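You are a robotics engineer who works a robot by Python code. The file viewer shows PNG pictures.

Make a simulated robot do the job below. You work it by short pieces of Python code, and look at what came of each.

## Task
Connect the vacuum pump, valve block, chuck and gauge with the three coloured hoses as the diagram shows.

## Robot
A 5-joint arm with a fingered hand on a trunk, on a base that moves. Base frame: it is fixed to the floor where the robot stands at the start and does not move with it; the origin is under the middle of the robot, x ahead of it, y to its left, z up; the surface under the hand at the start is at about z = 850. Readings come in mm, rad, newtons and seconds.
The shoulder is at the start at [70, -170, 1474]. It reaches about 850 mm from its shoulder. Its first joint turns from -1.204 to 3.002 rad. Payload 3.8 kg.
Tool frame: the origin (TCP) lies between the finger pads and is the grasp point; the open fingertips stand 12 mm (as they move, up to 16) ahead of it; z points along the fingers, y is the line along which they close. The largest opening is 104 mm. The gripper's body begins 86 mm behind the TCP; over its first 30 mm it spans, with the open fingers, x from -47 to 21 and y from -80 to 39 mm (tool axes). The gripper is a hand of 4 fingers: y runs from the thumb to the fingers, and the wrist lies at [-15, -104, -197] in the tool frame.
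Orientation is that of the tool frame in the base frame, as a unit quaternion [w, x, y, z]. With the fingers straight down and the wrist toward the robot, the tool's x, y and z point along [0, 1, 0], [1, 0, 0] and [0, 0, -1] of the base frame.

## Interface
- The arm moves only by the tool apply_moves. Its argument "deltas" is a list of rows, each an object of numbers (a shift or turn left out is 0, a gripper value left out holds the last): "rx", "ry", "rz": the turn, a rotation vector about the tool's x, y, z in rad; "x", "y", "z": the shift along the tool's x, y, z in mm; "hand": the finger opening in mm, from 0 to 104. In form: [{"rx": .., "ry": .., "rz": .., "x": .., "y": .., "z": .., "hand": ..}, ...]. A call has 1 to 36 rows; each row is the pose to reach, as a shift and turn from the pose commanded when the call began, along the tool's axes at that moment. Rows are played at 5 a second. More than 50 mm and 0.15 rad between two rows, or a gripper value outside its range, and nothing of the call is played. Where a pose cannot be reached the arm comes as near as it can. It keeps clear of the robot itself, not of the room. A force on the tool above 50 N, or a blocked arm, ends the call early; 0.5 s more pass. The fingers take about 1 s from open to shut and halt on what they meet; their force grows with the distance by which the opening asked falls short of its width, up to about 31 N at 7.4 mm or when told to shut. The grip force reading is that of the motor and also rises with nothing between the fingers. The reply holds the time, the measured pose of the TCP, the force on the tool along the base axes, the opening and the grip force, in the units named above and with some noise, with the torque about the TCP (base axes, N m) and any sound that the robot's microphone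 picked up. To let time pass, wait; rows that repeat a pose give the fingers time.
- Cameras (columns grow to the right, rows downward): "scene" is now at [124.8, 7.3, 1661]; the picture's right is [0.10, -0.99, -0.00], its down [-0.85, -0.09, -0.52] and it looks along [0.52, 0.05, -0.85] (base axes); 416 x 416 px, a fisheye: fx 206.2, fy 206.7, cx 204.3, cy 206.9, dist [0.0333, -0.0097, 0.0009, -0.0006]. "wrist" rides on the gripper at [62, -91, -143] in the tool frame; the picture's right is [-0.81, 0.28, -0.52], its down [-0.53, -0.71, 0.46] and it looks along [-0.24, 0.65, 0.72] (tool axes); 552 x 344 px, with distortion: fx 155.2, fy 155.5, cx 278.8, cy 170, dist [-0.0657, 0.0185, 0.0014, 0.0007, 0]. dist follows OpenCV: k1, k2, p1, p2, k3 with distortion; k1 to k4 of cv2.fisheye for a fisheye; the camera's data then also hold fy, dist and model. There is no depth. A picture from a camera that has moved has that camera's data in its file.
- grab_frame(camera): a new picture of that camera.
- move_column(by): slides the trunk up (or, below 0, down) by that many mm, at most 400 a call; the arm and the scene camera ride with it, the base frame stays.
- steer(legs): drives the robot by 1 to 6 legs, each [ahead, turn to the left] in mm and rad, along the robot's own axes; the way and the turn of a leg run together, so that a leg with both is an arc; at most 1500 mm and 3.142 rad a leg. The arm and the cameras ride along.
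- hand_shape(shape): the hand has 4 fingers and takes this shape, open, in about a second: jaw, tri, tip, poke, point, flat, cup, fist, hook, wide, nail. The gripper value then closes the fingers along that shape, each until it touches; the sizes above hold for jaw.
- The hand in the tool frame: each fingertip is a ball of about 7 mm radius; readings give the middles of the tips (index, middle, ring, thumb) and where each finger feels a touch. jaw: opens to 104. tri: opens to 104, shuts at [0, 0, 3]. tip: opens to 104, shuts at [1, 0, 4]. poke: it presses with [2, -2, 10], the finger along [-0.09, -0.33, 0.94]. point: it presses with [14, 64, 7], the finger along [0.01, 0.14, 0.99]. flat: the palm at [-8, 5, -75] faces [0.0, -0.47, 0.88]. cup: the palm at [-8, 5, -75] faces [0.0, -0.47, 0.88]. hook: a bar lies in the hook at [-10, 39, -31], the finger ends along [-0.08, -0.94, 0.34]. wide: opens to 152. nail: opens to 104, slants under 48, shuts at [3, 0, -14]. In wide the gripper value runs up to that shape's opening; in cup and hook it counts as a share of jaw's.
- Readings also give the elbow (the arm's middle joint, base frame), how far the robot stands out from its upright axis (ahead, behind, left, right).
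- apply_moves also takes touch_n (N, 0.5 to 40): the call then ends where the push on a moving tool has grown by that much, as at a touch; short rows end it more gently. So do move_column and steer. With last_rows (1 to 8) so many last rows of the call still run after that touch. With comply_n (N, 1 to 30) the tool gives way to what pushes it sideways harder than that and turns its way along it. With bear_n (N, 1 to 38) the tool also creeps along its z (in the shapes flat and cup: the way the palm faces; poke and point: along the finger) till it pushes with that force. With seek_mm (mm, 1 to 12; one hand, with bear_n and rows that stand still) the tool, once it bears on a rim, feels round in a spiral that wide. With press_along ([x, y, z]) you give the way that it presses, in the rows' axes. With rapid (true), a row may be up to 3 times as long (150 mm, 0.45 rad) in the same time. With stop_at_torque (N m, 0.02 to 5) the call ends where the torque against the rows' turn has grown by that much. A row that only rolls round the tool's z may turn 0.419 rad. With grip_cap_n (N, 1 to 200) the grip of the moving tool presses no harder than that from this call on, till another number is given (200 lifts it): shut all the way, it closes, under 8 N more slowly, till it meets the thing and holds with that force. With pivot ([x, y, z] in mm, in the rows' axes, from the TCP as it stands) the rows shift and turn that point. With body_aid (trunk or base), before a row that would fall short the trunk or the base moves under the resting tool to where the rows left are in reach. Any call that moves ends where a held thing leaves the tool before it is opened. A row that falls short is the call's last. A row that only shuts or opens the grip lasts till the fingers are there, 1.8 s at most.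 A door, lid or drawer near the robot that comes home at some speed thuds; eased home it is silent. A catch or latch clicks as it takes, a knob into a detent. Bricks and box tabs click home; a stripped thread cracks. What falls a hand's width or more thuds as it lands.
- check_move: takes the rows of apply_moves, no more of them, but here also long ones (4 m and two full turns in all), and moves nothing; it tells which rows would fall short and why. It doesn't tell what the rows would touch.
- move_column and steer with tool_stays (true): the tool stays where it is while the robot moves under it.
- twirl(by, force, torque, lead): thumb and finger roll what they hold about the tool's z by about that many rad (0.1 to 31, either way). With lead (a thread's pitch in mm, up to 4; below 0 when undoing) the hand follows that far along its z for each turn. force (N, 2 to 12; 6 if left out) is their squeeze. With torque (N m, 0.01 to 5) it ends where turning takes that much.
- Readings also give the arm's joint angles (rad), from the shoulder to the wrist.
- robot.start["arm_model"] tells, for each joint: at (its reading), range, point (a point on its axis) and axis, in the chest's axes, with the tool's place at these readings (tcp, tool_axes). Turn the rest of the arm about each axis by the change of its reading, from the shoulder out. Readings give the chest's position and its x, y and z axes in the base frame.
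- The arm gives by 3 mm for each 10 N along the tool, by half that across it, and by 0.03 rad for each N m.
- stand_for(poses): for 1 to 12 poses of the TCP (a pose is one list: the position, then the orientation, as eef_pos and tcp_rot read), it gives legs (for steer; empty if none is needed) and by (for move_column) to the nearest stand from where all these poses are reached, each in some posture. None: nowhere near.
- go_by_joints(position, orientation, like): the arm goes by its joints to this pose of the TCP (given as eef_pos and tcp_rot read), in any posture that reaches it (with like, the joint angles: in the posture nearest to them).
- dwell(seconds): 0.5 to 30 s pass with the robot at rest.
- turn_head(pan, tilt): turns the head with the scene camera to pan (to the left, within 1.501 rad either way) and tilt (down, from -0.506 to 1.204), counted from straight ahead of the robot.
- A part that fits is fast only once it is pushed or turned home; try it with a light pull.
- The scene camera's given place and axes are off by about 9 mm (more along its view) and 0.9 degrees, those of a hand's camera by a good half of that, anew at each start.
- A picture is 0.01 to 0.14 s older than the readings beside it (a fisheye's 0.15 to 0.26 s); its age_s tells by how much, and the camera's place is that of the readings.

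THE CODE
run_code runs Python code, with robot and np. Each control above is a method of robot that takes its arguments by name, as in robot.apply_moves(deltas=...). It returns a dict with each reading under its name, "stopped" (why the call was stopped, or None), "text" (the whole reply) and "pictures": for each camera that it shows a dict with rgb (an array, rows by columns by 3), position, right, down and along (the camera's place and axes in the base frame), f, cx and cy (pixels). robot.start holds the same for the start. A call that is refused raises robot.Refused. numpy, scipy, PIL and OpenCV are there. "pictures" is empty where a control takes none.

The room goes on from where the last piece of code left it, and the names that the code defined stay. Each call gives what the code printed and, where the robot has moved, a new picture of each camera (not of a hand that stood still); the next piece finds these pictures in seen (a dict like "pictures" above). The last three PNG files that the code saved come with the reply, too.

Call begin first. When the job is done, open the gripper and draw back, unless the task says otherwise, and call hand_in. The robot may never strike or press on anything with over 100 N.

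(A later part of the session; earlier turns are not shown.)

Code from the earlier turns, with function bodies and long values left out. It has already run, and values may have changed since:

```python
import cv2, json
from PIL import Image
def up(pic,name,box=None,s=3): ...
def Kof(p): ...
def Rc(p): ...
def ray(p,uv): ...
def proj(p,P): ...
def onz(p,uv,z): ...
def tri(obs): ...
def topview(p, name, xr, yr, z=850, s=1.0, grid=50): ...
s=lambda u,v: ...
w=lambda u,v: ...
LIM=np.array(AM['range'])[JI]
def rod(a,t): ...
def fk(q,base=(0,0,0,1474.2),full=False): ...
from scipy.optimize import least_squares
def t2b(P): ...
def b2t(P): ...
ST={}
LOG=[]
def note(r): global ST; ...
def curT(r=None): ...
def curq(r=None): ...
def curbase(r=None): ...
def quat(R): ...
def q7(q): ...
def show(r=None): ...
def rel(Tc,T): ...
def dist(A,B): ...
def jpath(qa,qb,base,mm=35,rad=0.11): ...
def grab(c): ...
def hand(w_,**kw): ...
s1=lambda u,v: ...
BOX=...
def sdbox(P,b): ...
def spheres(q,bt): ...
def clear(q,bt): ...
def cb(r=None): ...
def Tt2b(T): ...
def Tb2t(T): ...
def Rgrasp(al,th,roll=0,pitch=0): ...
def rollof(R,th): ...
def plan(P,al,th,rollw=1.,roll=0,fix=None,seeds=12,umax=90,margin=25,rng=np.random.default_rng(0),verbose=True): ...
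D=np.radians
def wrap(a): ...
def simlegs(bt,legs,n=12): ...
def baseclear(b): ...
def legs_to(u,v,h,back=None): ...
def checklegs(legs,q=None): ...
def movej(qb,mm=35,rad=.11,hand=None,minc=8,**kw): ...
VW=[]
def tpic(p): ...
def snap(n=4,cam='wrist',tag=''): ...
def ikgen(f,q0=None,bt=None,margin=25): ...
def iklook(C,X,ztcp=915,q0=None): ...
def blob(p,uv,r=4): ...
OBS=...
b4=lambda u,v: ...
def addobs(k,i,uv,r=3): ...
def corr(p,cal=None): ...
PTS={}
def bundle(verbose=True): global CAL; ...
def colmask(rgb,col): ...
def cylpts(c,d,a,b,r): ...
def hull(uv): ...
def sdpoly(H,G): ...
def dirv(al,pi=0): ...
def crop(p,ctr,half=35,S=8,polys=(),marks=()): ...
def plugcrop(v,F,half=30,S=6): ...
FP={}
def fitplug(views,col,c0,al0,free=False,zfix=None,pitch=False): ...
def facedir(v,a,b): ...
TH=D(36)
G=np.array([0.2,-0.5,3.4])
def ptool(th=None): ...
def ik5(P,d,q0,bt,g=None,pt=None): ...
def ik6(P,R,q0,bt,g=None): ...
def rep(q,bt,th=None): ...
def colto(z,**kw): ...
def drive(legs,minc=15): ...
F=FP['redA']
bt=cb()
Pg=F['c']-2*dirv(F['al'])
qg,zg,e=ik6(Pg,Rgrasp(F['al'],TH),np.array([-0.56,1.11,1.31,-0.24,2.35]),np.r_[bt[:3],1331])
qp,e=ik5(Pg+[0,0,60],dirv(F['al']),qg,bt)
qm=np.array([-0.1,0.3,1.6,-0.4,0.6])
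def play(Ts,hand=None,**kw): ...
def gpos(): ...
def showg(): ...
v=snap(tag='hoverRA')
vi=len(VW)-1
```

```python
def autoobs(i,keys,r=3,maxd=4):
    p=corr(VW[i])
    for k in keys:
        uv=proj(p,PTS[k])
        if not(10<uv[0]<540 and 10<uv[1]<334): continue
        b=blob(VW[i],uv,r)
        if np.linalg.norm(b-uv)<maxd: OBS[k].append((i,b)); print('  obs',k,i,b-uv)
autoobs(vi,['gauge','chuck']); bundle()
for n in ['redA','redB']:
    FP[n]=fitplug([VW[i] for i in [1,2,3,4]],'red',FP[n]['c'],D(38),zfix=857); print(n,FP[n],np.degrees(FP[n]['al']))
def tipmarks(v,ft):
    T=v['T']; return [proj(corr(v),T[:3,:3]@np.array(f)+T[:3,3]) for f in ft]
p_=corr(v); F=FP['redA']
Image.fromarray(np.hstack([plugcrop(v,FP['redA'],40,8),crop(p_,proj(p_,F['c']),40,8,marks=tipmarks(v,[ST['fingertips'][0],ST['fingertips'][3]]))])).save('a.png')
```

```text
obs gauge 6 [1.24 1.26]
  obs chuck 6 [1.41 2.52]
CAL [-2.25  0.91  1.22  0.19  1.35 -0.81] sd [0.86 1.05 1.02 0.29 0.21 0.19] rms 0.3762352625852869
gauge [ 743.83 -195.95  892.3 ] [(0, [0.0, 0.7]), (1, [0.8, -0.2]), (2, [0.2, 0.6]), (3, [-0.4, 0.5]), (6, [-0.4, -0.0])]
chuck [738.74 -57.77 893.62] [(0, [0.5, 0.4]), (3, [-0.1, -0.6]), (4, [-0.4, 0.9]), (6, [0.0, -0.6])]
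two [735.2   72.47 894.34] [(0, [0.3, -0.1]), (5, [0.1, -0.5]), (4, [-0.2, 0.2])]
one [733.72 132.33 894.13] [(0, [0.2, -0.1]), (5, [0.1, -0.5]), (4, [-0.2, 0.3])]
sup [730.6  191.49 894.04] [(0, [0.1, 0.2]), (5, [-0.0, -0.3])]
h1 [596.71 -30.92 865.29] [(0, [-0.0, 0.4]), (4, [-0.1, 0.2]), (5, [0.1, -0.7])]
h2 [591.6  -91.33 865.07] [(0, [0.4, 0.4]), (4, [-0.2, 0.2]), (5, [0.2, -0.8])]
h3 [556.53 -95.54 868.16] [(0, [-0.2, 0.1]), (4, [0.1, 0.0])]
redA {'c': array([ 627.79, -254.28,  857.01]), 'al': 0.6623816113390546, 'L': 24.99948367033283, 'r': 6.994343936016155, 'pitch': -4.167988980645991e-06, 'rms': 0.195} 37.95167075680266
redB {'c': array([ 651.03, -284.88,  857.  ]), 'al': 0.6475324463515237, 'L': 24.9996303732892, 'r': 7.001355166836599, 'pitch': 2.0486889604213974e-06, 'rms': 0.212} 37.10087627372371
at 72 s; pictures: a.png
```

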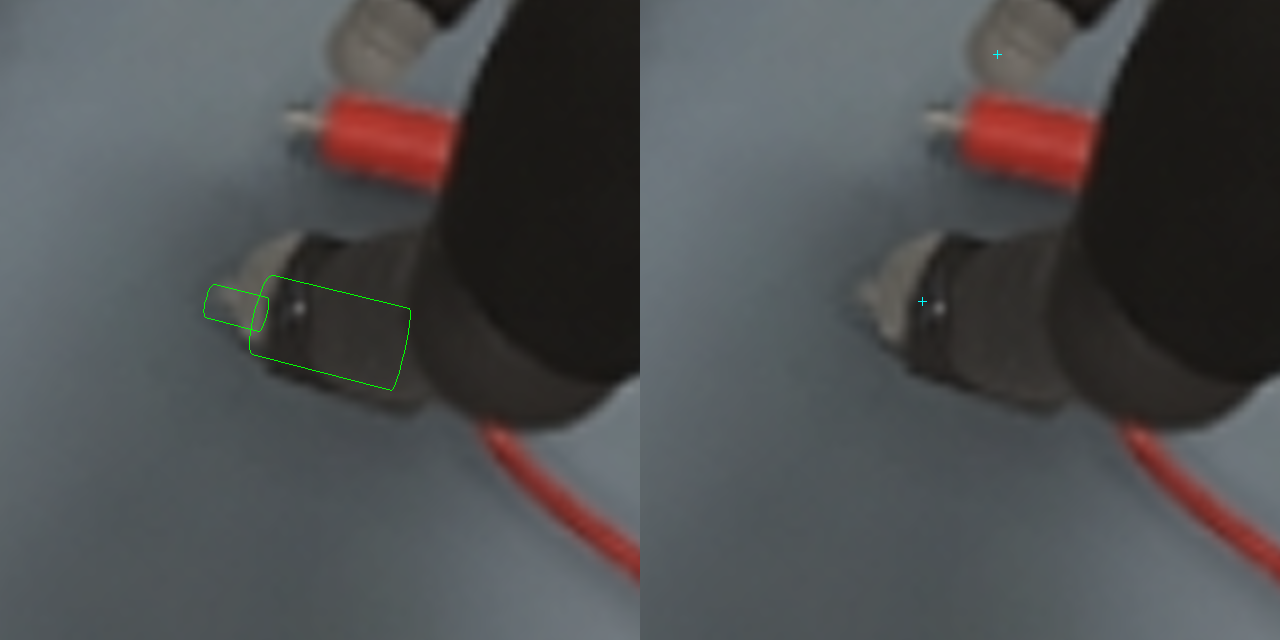

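```python
colto(zg+20); note(robot.dwell(seconds=.5)); showg()
v=snap(tag='hoverRA2'); vi=len(VW)-1
autoobs(vi,['gauge','chuck'])
p_=corr(v); F=FP['redA']
Image.fromarray(np.hstack([plugcrop(v,FP['redA'],40,8),crop(p_,proj(p_,F['c']),40,8,marks=tipmarks(v,[ST['fingertips'][0],ST['fingertips'][3]]))])).save('a.png')
```

```text
t 73.6 stop: None | tcp(t) [ 625.03 -258.95  880.  ] F(t) [ 0.43 -0.33 -0.2 ] M [ 0.02 -0.01 -0.03] w 27.3 gf 0.1 | q [-0.55  1.09  1.3  -0.23  2.33] base(t) [ 66.63 203.6 ] hd 20.0 z 1360.5
   G [ 626.42 -257.23  877.36] al,pit,roll [37.95 -0.26  0.  ]
  obs gauge 7 [-0.96 -0.37]
  obs chuck 7 [-0.77  0.11]
at 74 s; pictures: scene, wrist, a.png
```

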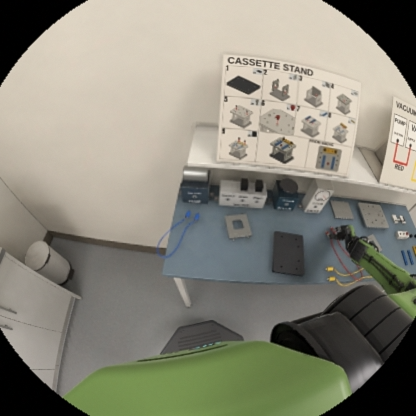

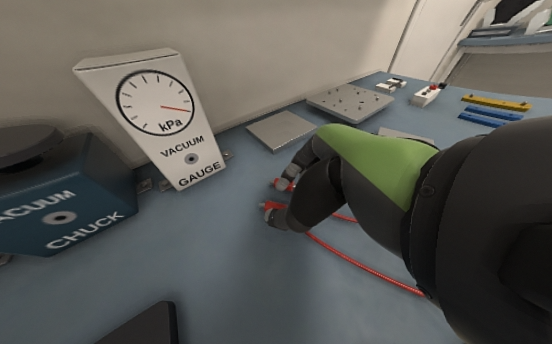

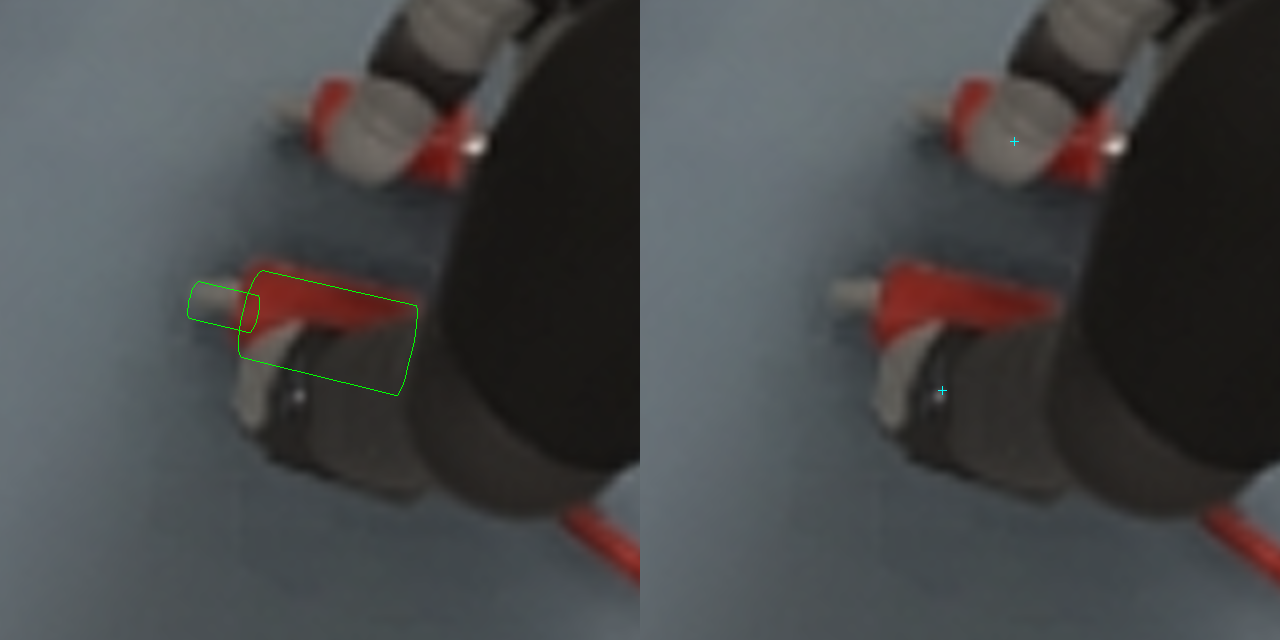

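```python
note(robot.move_column(by=-14.)); showg()
note(robot.move_column(by=-10.,touch_n=2.5)); showg(); print(ST['text'])
note(robot.dwell(seconds=.5)); showg()
v=snap(tag='downRA'); vi=len(VW)-1
p_=corr(v); F=FP['redA']
Image.fromarray(np.hstack([plugcrop(v,FP['redA'],40,8),crop(p_,proj(p_,F['c']),40,8,marks=tipmarks(v,[ST['fingertips'][0],ST['fingertips'][3]]))])).save('a.png')
```

```text
t 74.5 stop: None | tcp(t) [ 624.79 -256.81  866.7 ] F(t) [-0.15 -0.17  0.  ] M [0.01 0.02 0.  ] w 27.3 gf 0.0 | q [-0.55  1.09  1.29 -0.23  2.33] base(t) [ 67.33 202.37] hd 20.0 z 1346.4
   G [ 626.18 -255.09  864.06] al,pit,roll [37.95 -0.26  0.  ]
t 75.7 stop: the force on the tool changed by as much as was asked; the commanded pose is now the measured one | tcp(t) [ 625.58 -259.21  861.9 ] F(t) [0.03 0.1  0.8 ] M [ 0.01 -0.02 -0.02] w 27.3 gf 0.1 | q [-0.55  1.1   1.3  -0.23  2.33] base(t) [ 67.08 201.09] hd 20.0 z 1342.1
   G [ 626.97 -257.48  859.26] al,pit,roll [37.97 -0.12  0.05]
time_s: 75.7
eef_pos: [672.1, -82.6, 861.9]
tcp_rot: [-0.139, 0.85, 0.428, 0.275]
ft_force: [0.0, 0.1, 0.8]
moment: [0.02, -0.02, -0.02]
gripper_width: 27.3
grip_force: 0.1
shape: tip
fingertips: [[1.0, 21.0, 4.2], [-8.0, -4.0, -47.2], [-25.2, -7.5, -55.2], [1.3, -22.2, 2.6]]
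joint angles: [-0.553, 1.096, 0.0, 1.297, 0.0, -0.227, 2.332]
elbow: [296.5, -161.4, 1193.6]
trunk travel left (down, up): [-794.0, 146.0]
robot x, y, heading: [8.1, 212.3, 0.619]
stands out: [388.0, 272.0, 309.0, 687.0]
chest position: [10.9, 211.7, 1342.1]
chest axes: [[0.8144, 0.5803, -0.0001], [-0.5803, 0.8144, 0.0005], [0.0004, -0.0003, 1.0]]
head pan, tilt: [-0.25, 0.948]
stopped: the force on the tool changed by as much as was asked; the commanded pose is now the measured one
t 76.2 stop: None | tcp(t) [ 625.15 -258.88  861.9 ] F(t) [-0.77  0.21  0.2 ] M [ 0.01  0.02 -0.04] w 27.3 gf 0.0 | q [-0.55  1.1   1.3  -0.23  2.33] base(t) [ 66.82 201.26] hd 20.0 z 1342.0
   G [ 626.54 -257.16  859.26] al,pit,roll [37.97 -0.12  0.05]
at 76 s; pictures: scene, wrist, a.png
```

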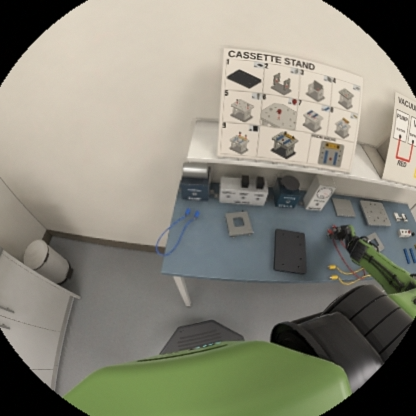

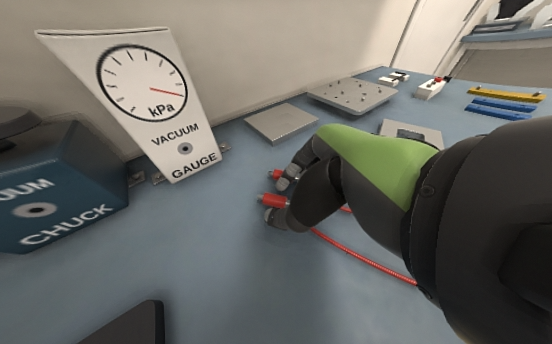

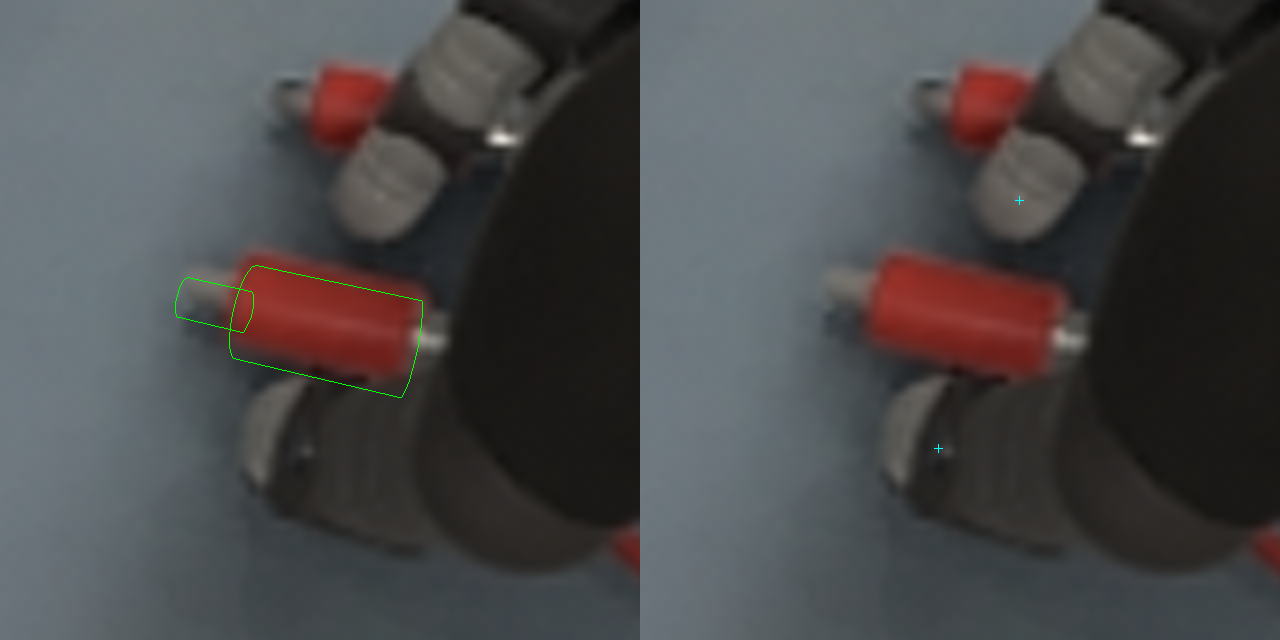

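```python
def shift(d,n=1,rep_=0,hand=None,**kw):
    # shift in table axes from the commanded pose, orientation kept
    R=Tb2t(curT())[:3,:3]; dt=R.T@np.array(d,float); rows=[dict(x=float(dt[0]*k/n),y=float(dt[1]*k/n),z=float(dt[2]*k/n)) for k in list(range(1,n+1))+[n]*rep_]
    if hand is not None:
        for r_ in rows: r_['hand']=float(hand)
    return note(robot.apply_moves(deltas=rows,**kw))
shift([0,0,-2],2,2); showg(); print(ST['fingertips'])
hand(0,grip_cap_n=6); showg(); print(ST['text'])
v=snap(tag='closeRA'); p_=corr(v)
Image.fromarray(crop(p_,(280,200),40,10,marks=tipmarks(v,[ST['fingertips'][0],ST['fingertips'][3]]))).save('a.png')
```

```text
t 77.3 stop: None | tcp(t) [ 625.61 -257.97  862.3 ] F(t) [-0.7  -0.64  3.9 ] M [ 0.09  0.07 -0.02] w 23.8 gf 0.1 | q [-0.55  1.1   1.29 -0.23  2.33] base(t) [ 66.06 203.03] hd 20.0 z 1341.3
   G [ 627.   -256.25  859.66] al,pit,roll [37.97 -0.12  0.05]
[[1.1, 20.6, 3.8], [-8.0, -4.0, -47.2], [-25.2, -7.5, -55.2], [1.6, -20.9, 3.3]]
t 78.0 stop: None | tcp(t) [ 625.91 -257.64  862.  ] F(t) [-1.31  0.15  2.6 ] M [0.04 0.01 0.01] w 9.1 gf 1.6 | q [-0.55  1.09  1.29 -0.23  2.33] base(t) [ 66.35 202.95] hd 20.0 z 1341.2
   G [ 627.3  -255.92  859.36] al,pit,roll [37.97 -0.12  0.05]
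time_s: 78.0
eef_pos: [672.0, -81.0, 862.0]
tcp_rot: [-0.139, 0.85, 0.428, 0.275]
ft_force: [-1.3, -0.2, 2.6]
mean force: [-0.78, 0.2, 3.45]
moment: [0.04, 0.02, 0.01]
gripper_width: 9.1
grip_force: 1.6
shape: tip
fingertips: [[0.5, 12.0, 4.7], [-8.0, -4.0, -47.2], [-25.2, -7.5, -55.2], [1.6, -14.1, 3.9]]
touch: [[-1.7, 7.6, 7.4], -, -, [-1.5, -12.8, 9.4]]
joint angles: [-0.552, 1.094, 0.0, 1.295, 0.0, -0.225, 2.33]
elbow: [296.1, -164.2, 1195.4]
joints allow a turn about the tool's z of: [0.0, 0.0]
trunk travel left (down, up): [-794.0, 146.0]
robot x, y, heading: [8.1, 212.3, 0.619]
stands out: [385.0, 272.0, 309.0, 686.0]
chest position: [9.7, 213.3, 1341.2]
chest axes: [[0.8143, 0.5804, 0.0002], [-0.5804, 0.8143, -0.0001], [-0.0002, 0.0, 1.0]]
head pan, tilt: [-0.25, 0.948]
at 78 s; pictures: scene, wrist, a.png
```

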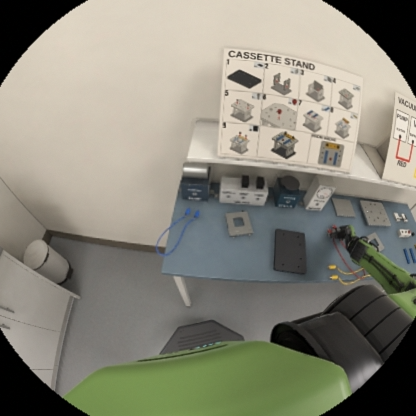

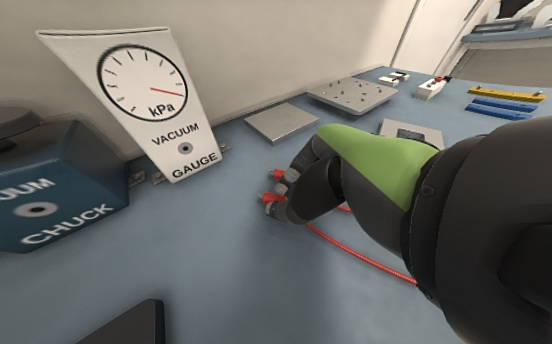

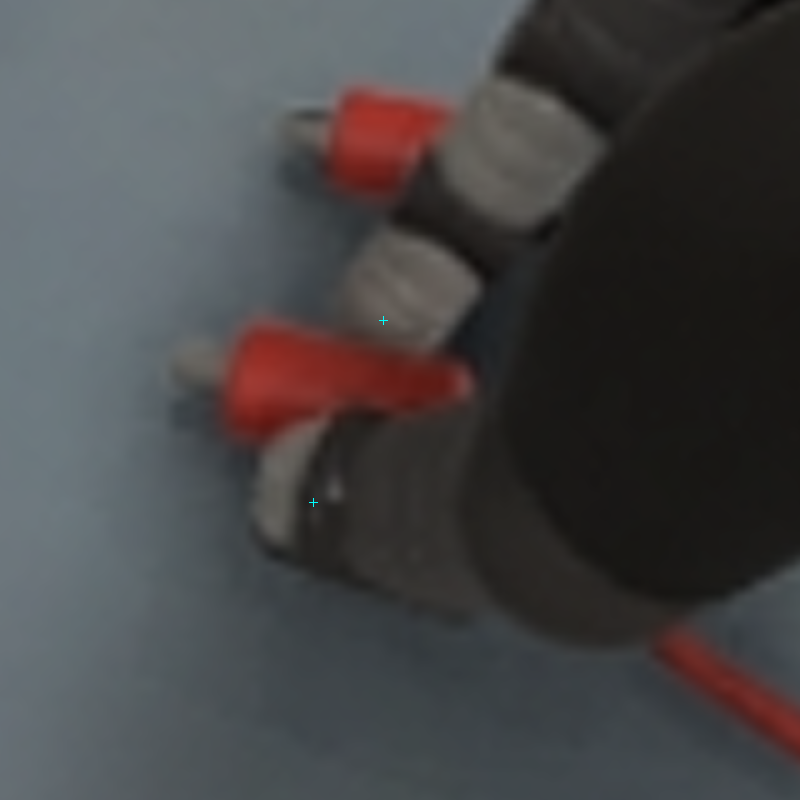

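```python
def tips(): print('   tips',ST['fingertips'][0],ST['fingertips'][3],'touch',ST.get('touch'))
note(robot.apply_moves(deltas=[{'hand':0.}]*3,grip_cap_n=12)); showg(); tips()
v1=snap(n=2,tag='closeRA2')
note(robot.move_column(by=12.)); showg(); tips()
v2=snap(tag='liftRA')
Image.fromarray(np.hstack([crop(corr(v),(280,200),30,10) for v in (v1,v2)])).save('a.png')
```

```text
t 79.2 stop: None | tcp(t) [ 625.98 -257.76  861.7 ] F(t) [0.52 0.37 2.3 ] M [ 0.01 -0.    0.03] w 7.8 gf 12.0 | q [-0.55  1.09  1.29 -0.23  2.33] base(t) [ 66.38 203.05] hd 20.0 z 1341.2
   G [ 627.37 -256.04  859.06] al,pit,roll [37.97 -0.12  0.05]
   tips [0.6, 10.2, 4.3] [1.2, -12.1, 3.2] touch [[1.1, 6.6, 4.0], None, None, [-0.1, -7.9, 4.0]]
t 80.1 stop: None | tcp(t) [ 625.76 -259.67  871.4 ] F(t) [ 0.48 -0.13 -0.9 ] M [-0.02 -0.01 -0.03] w 7.7 gf 5.4 | q [-0.55  1.09  1.29 -0.23  2.32] base(t) [ 66.87 202.6 ] hd 20.0 z 1353.6
   G [ 627.15 -257.96  868.76] al,pit,roll [37.95 -0.26  0.  ]
   tips [1.1, 10.3, 4.2] [1.0, -13.8, 3.4] touch [[0.6, 6.2, 4.4], None, None, [0.5, -7.2, 3.6]]
at 80 s; pictures: scene, wrist, a.png
```

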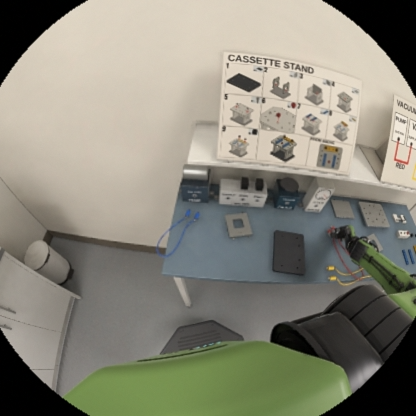

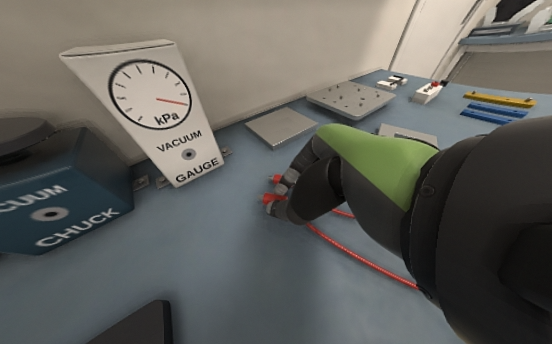

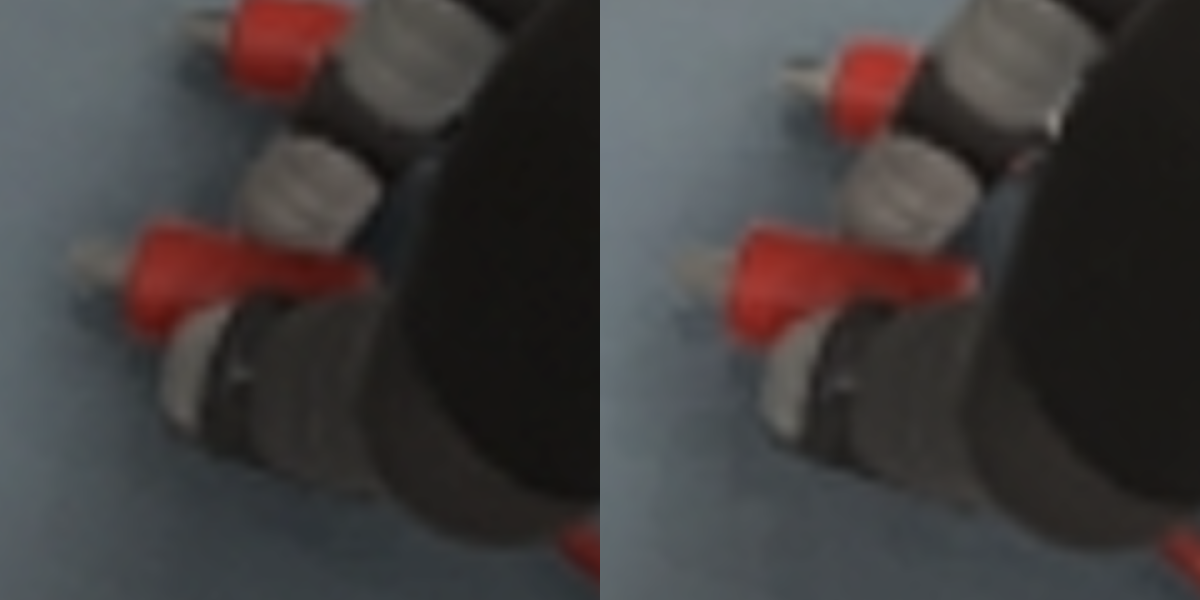

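```python
note(robot.apply_moves(deltas=[{'hand':0.}]*4,grip_cap_n=20)); showg(); tips()
v1=snap(tag='firmRA')
s0=snap(cam='scene')
colto(cb()[3]+70); note(robot.dwell(seconds=1)); showg(); tips()
v2=snap(tag='liftRA2'); s2=snap(cam='scene')
Image.fromarray(np.hstack([crop(corr(v),(280,200),30,10) for v in (v1,v2)])).save('a.png')
Image.fromarray(np.hstack([topview(s_,None,(330,800),(-650,-100),850,1.3,50) for s_ in (s0,s2)])).save('b.png')
```

```text
t 81.0 stop: None | tcp(t) [ 626.08 -259.66  871.9 ] F(t) [-0.36  0.2   0.1 ] M [0. 0. 0.] w 8.3 gf 8.5 | q [-0.55  1.09  1.29 -0.23  2.32] base(t) [ 66.8  202.72] hd 20.0 z 1353.6
   G [ 627.47 -257.94  869.26] al,pit,roll [37.94 -0.17 -0.05]
   tips [0.7, 9.7, 3.5] [1.0, -13.8, 3.4] touch [[0.1, 6.0, 4.5], None, None, [0.3, -6.4, 5.2]]
t 83.5 stop: None | tcp(t) [ 625.75 -258.22  942.4 ] F(t) [ 0.37  0.21 -0.2 ] M [-0.02  0.06  0.  ] w 8.3 gf 8.9 | q [-0.54  1.08  1.29 -0.22  2.31] base(t) [ 65.76 202.7 ] hd 20.0 z 1425.5
   G [ 627.14 -256.5   939.76] al,pit,roll [37.94 -0.17 -0.05]
   tips [0.7, 9.7, 3.5] [2.6, -12.7, 4.0] touch [[-0.8, 6.6, 5.2], None, None, [0.8, -7.2, 4.0]]
at 83 s; pictures: scene, wrist, a.png, b.png
```

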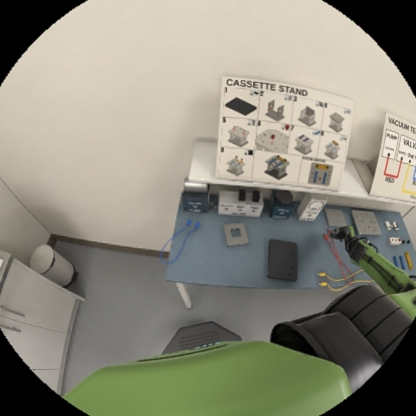

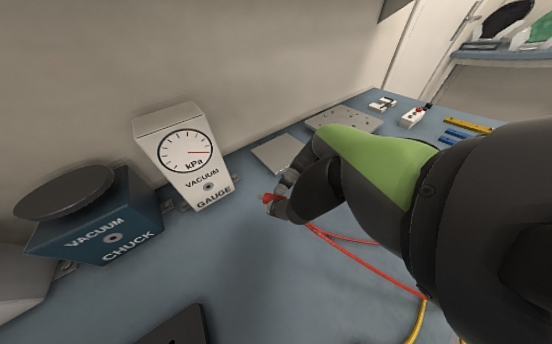

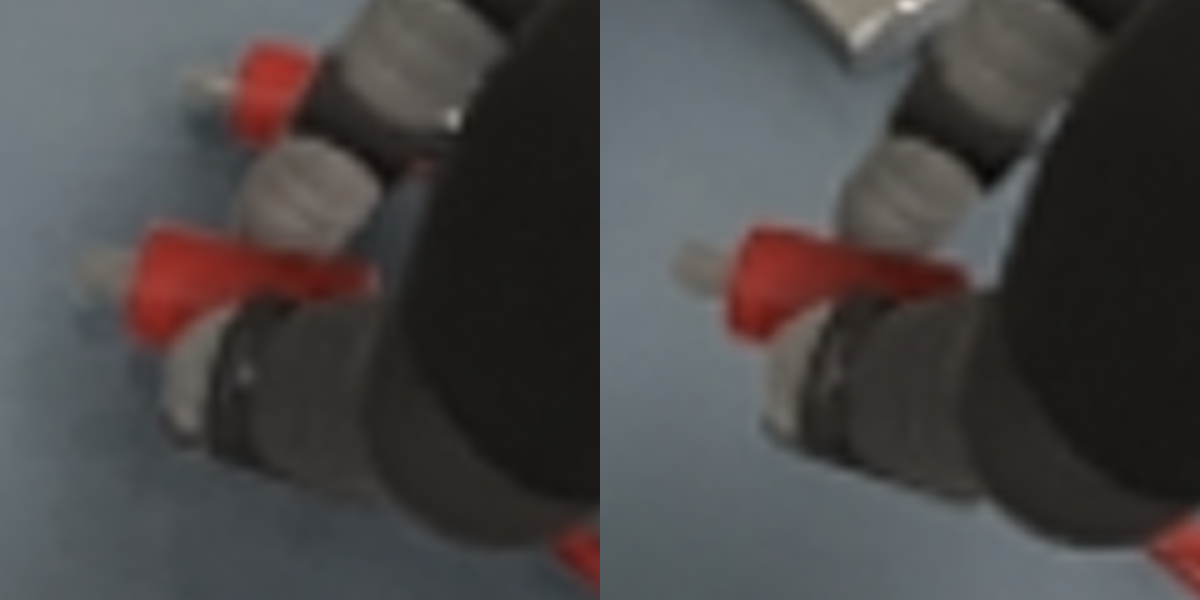

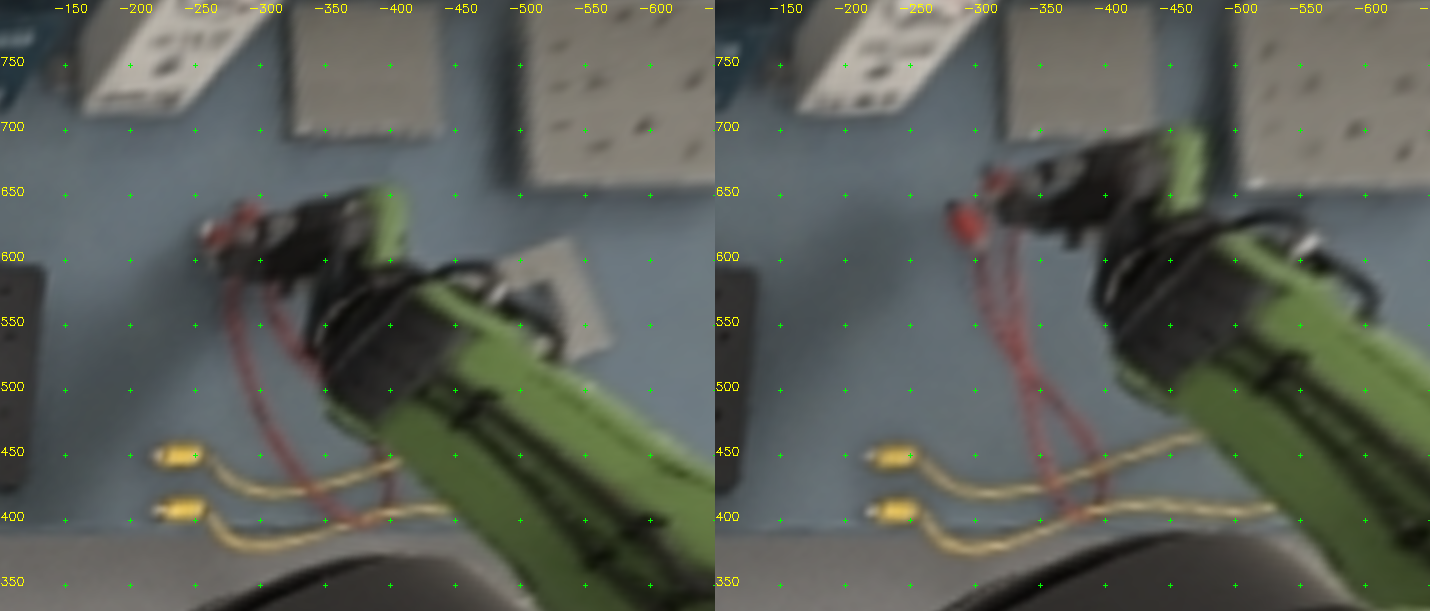

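```python
def iksoft(P,q0,bt,d=None,wd=30,wz=30,margin=30):
    P=np.array(P,float)
    def res(dq):
        q=q0+dq; T,S=spheres(q,bt); R=T[:3,:3]; r=[R@G+T[:3,3]-P]
        if d is not None: r.append((R@ptool()-d)*wd)
        r.append([(R@np.array([-np.sin(TH),0,np.cos(TH)]))[2]*wz+wz])
        for k,b in BOX.items(): r.append(np.maximum(margin-(sdbox(S[:,:3],b)-S[:,3]),0)*2)
        r.append(np.maximum(LIM[:,0]+[.12,.25,.35,.3,.35]-q,0)*500); r.append(np.maximum(q-LIM[:,1]+[.2,.3,.25,.3,.4],0)*500); r.append(dq*4)
        return np.concatenate(r)
    o=least_squares(res,np.zeros(5),max_nfev=80); return q0+o.x
def pathclear(qa,qb,bt):
    m={}; gz=[]
    for a in np.linspace(0,1,10):
        q=qa+(qb-qa)*a
        for k,v in clear(q,bt).items(): m[k]=min(m.get(k,1e9),v)
    return {k:round(v) for k,v in m.items()}
bt=cb(); q=curq(); QS=[]
for P in [(600,-120,945),(600,30,945),(610,120,940),(625,170,935),(640,205,930)]:
    q2=iksoft(P,q,bt,d=dirv(D(30))); rep(q2,bt); print(pathclear(q,q2,bt)); q=q2; QS.append(q)
```

```text
q [-0.54  0.95  1.76 -0.74  2.34] z 1426 G [ 600.01 -120.04  944.96] al,pit,roll [30.75  1.01  6.27] {'table': 98, 'shelf': 88, 'inst': 117, 'wall': 237}
{'table': 91, 'shelf': 79, 'inst': 94, 'wall': 208}
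  q [-0.28  0.53  1.92 -1.09  1.97] z 1426 G [599.98  29.94 944.99] al,pit,roll [30.29  1.01 13.75] {'table': 93, 'shelf': 76, 'inst': 114, 'wall': 234}
{'table': 88, 'shelf': 76, 'inst': 114, 'wall': 234}
  q [-0.11  0.29  1.87 -1.21  1.81] z 1426 G [610.   119.94 940.01] al,pit,roll [30.9   0.38 21.8 ] {'table': 83, 'shelf': 52, 'inst': 101, 'wall': 221}
{'table': 83, 'shelf': 52, 'inst': 101, 'wall': 221}
  q [-0.01  0.18  1.78 -1.23  1.76] z 1426 G [625.01 169.91 935.02] al,pit,roll [31.67  0.39 26.39] {'table': 74, 'shelf': 30, 'inst': 84, 'wall': 204}
{'table': 74, 'shelf': 30, 'inst': 84, 'wall': 204}
  q [ 0.02  0.12  1.69 -1.08  1.72] z 1426 G [639.54 204.82 929.83] al,pit,roll [33.91  5.64 27.47] {'table': 64, 'shelf': 30, 'inst': 69, 'wall': 189}
{'table': 64, 'shelf': 30, 'inst': 69, 'wall': 189}
at 83 s; pictures: none, as the robot has not moved
```

```python
note(robot.turn_head(pan=-0.45,tilt=1.0))
def findplug(s_,col,P,half=12):
    uv=proj(s_,P).round().astype(int); m=colmask(s_['rgb'],col)[uv[1]-half:uv[1]+half+1,uv[0]-half:uv[0]+half+1]
    m=cv2.GaussianBlur(m,(0,0),1.2); m=np.maximum(m-.6*m.max(),0); yy,xx=np.mgrid[-half:half+1,-half:half+1]
    return onz(s_,uv+np.array([(xx*m).sum(),(yy*m).sum()])/m.sum(),857)
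IM=[]
for q in QS[:3]:
    movej(q,mm=18,rad=.06); note(robot.dwell(seconds=.5)); showg(); tips(); s_=snap(cam='scene'); print('   B at',findplug(s_,'red',(630,-290,857)))
    IM.append(topview(s_,None,(330,780),(-600,300),850,.9,50))
Image.fromarray(np.vstack(IM)).save('a.png')
```

```text
t 87.1 stop: None | tcp(t) [ 598.73 -122.15  948.2 ] F(t) [-0.55  0.26 -0.8 ] M [-0.   -0.01 -0.05] w 8.3 gf 8.5 | q [-0.55  0.96  1.76 -0.73  2.36] base(t) [ 65.69 202.82] hd 20.0 z 1425.5
   G [ 600.22 -120.33  945.68] al,pit,roll [31.1   1.15  6.43]
   tips [0.7, 9.7, 3.5] [2.6, -12.7, 4.0] touch [[0.4, 5.8, 4.3], None, None, [1.0, -6.6, 4.3]]
   B at [ 665.04 -279.22  857.  ]
STOPPED stopped in row 10: the held thing left the tool; the commanded pose is now the measured one
t 90.0 stop: None | tcp(t) [599.64  10.22 945.6 ] F(t) [-0.15 -0.17  0.4 ] M [0.   0.01 0.01] w 0.0 gf 20.4 | q [-0.31  0.57  1.91 -1.05  2.02] base(t) [ 65.82 202.16] hd 20.0 z 1424.6
   G [601.04  12.24 943.19] al,pit,roll [29.52  1.16 12.74]
   tips [1.8, 4.5, 4.3] [0.5, -3.7, 3.1] touch None
   B at [ 667.76 -285.34  857.  ]
t 92.6 stop: None | tcp(t) [608.33 117.51 942.4 ] F(t) [ 0.52 -0.35  0.3 ] M [ 0.01 -0.02 -0.02] w 0.0 gf 20.1 | q [-0.12  0.29  1.88 -1.21  1.81] base(t) [ 67.12 203.88] hd 20.0 z 1424.5
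   G [609.44 119.86 940.15] al,pit,roll [31.1   0.31 21.75]
   tips [1.8, 4.5, 4.3] [-0.8, -4.0, 2.9] touch None
   B at [ 668.31 -284.77  857.  ]
at 93 s; pictures: scene, wrist, a.png
```

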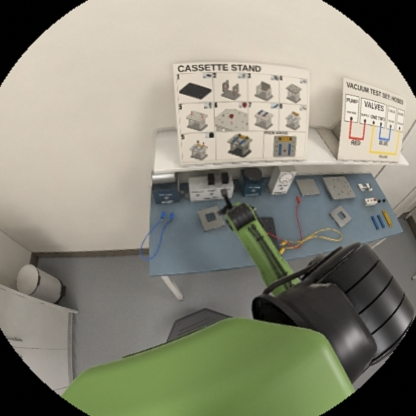

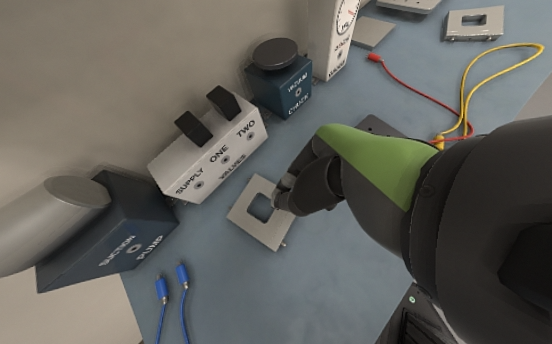

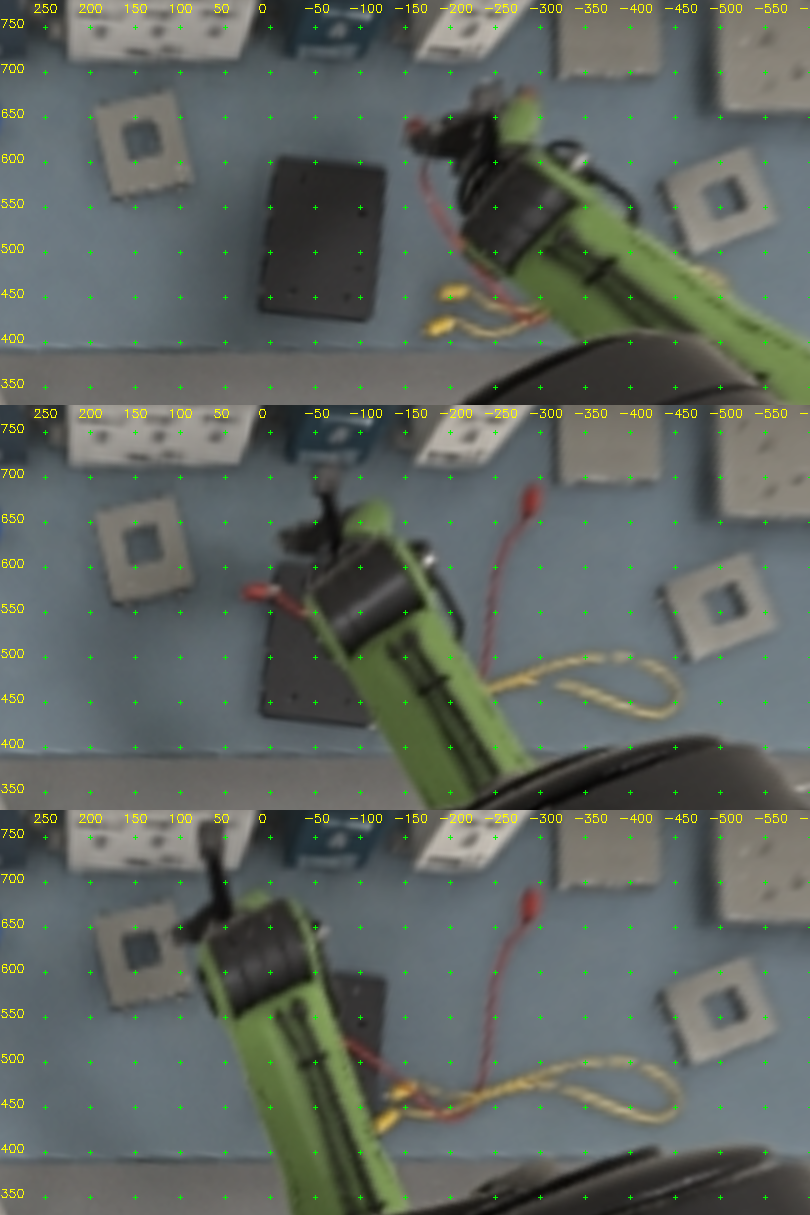

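```python
for l in LOG[-5:-2]: print([x for x in l['text'].split('\n') if 'sound' in x or 'hear' in x or 'stopped' in x])
hand(20)
QS=[]
for C,X in [((470,60,1040),(580,-10,855)),((420,-60,1050),(470,-180,855)),((440,-200,1050),(470,-260,855))]:
    QS.append(iklook(C,X,ztcp=940,q0=np.array([0,0.4,1.5,-0.8,0.3])))
n0=len(VW)
for q in QS:
    if not movej(q,mm=30,rad=.1) or ST['stopped']: break
    note(robot.dwell(seconds=.5)); snap(tag='surv2')
up(VW[n0],'a.png',None,2.5); up(VW[n0+1],'b.png',None,2.5); up(VW[n0+2],'c.png',None,2.5)
```

```text
[]
['heard: thud', 'stopped in row 10: the held thing left the tool; the commanded pose is now the measured one']
[]
look q [-0.14  0.51  1.86 -1.27 -0.18] cam [ 471.25   54.72 1044.4 ] tcp [587.38 -35.66 939.89] c8 {'table': 101, 'shelf': 72, 'inst': 82, 'wall': 202}
look q [-0.25  0.63  1.81 -1.48 -0.84] cam [ 417.01  -53.04 1048.61] tcp [ 521.87 -151.65  939.74] c15 {'table': 62, 'shelf': 113, 'inst': 156, 'wall': 276}
look q [-0.43  0.85  1.67 -1.1  -0.82] cam [ 411.11 -163.8  1028.1 ] tcp [ 541.57 -251.18  939.12] c588 {'table': 54, 'shelf': 134, 'inst': 149, 'wall': 269}
at 103 s; pictures: scene, wrist, a.png, b.png, c.png
```

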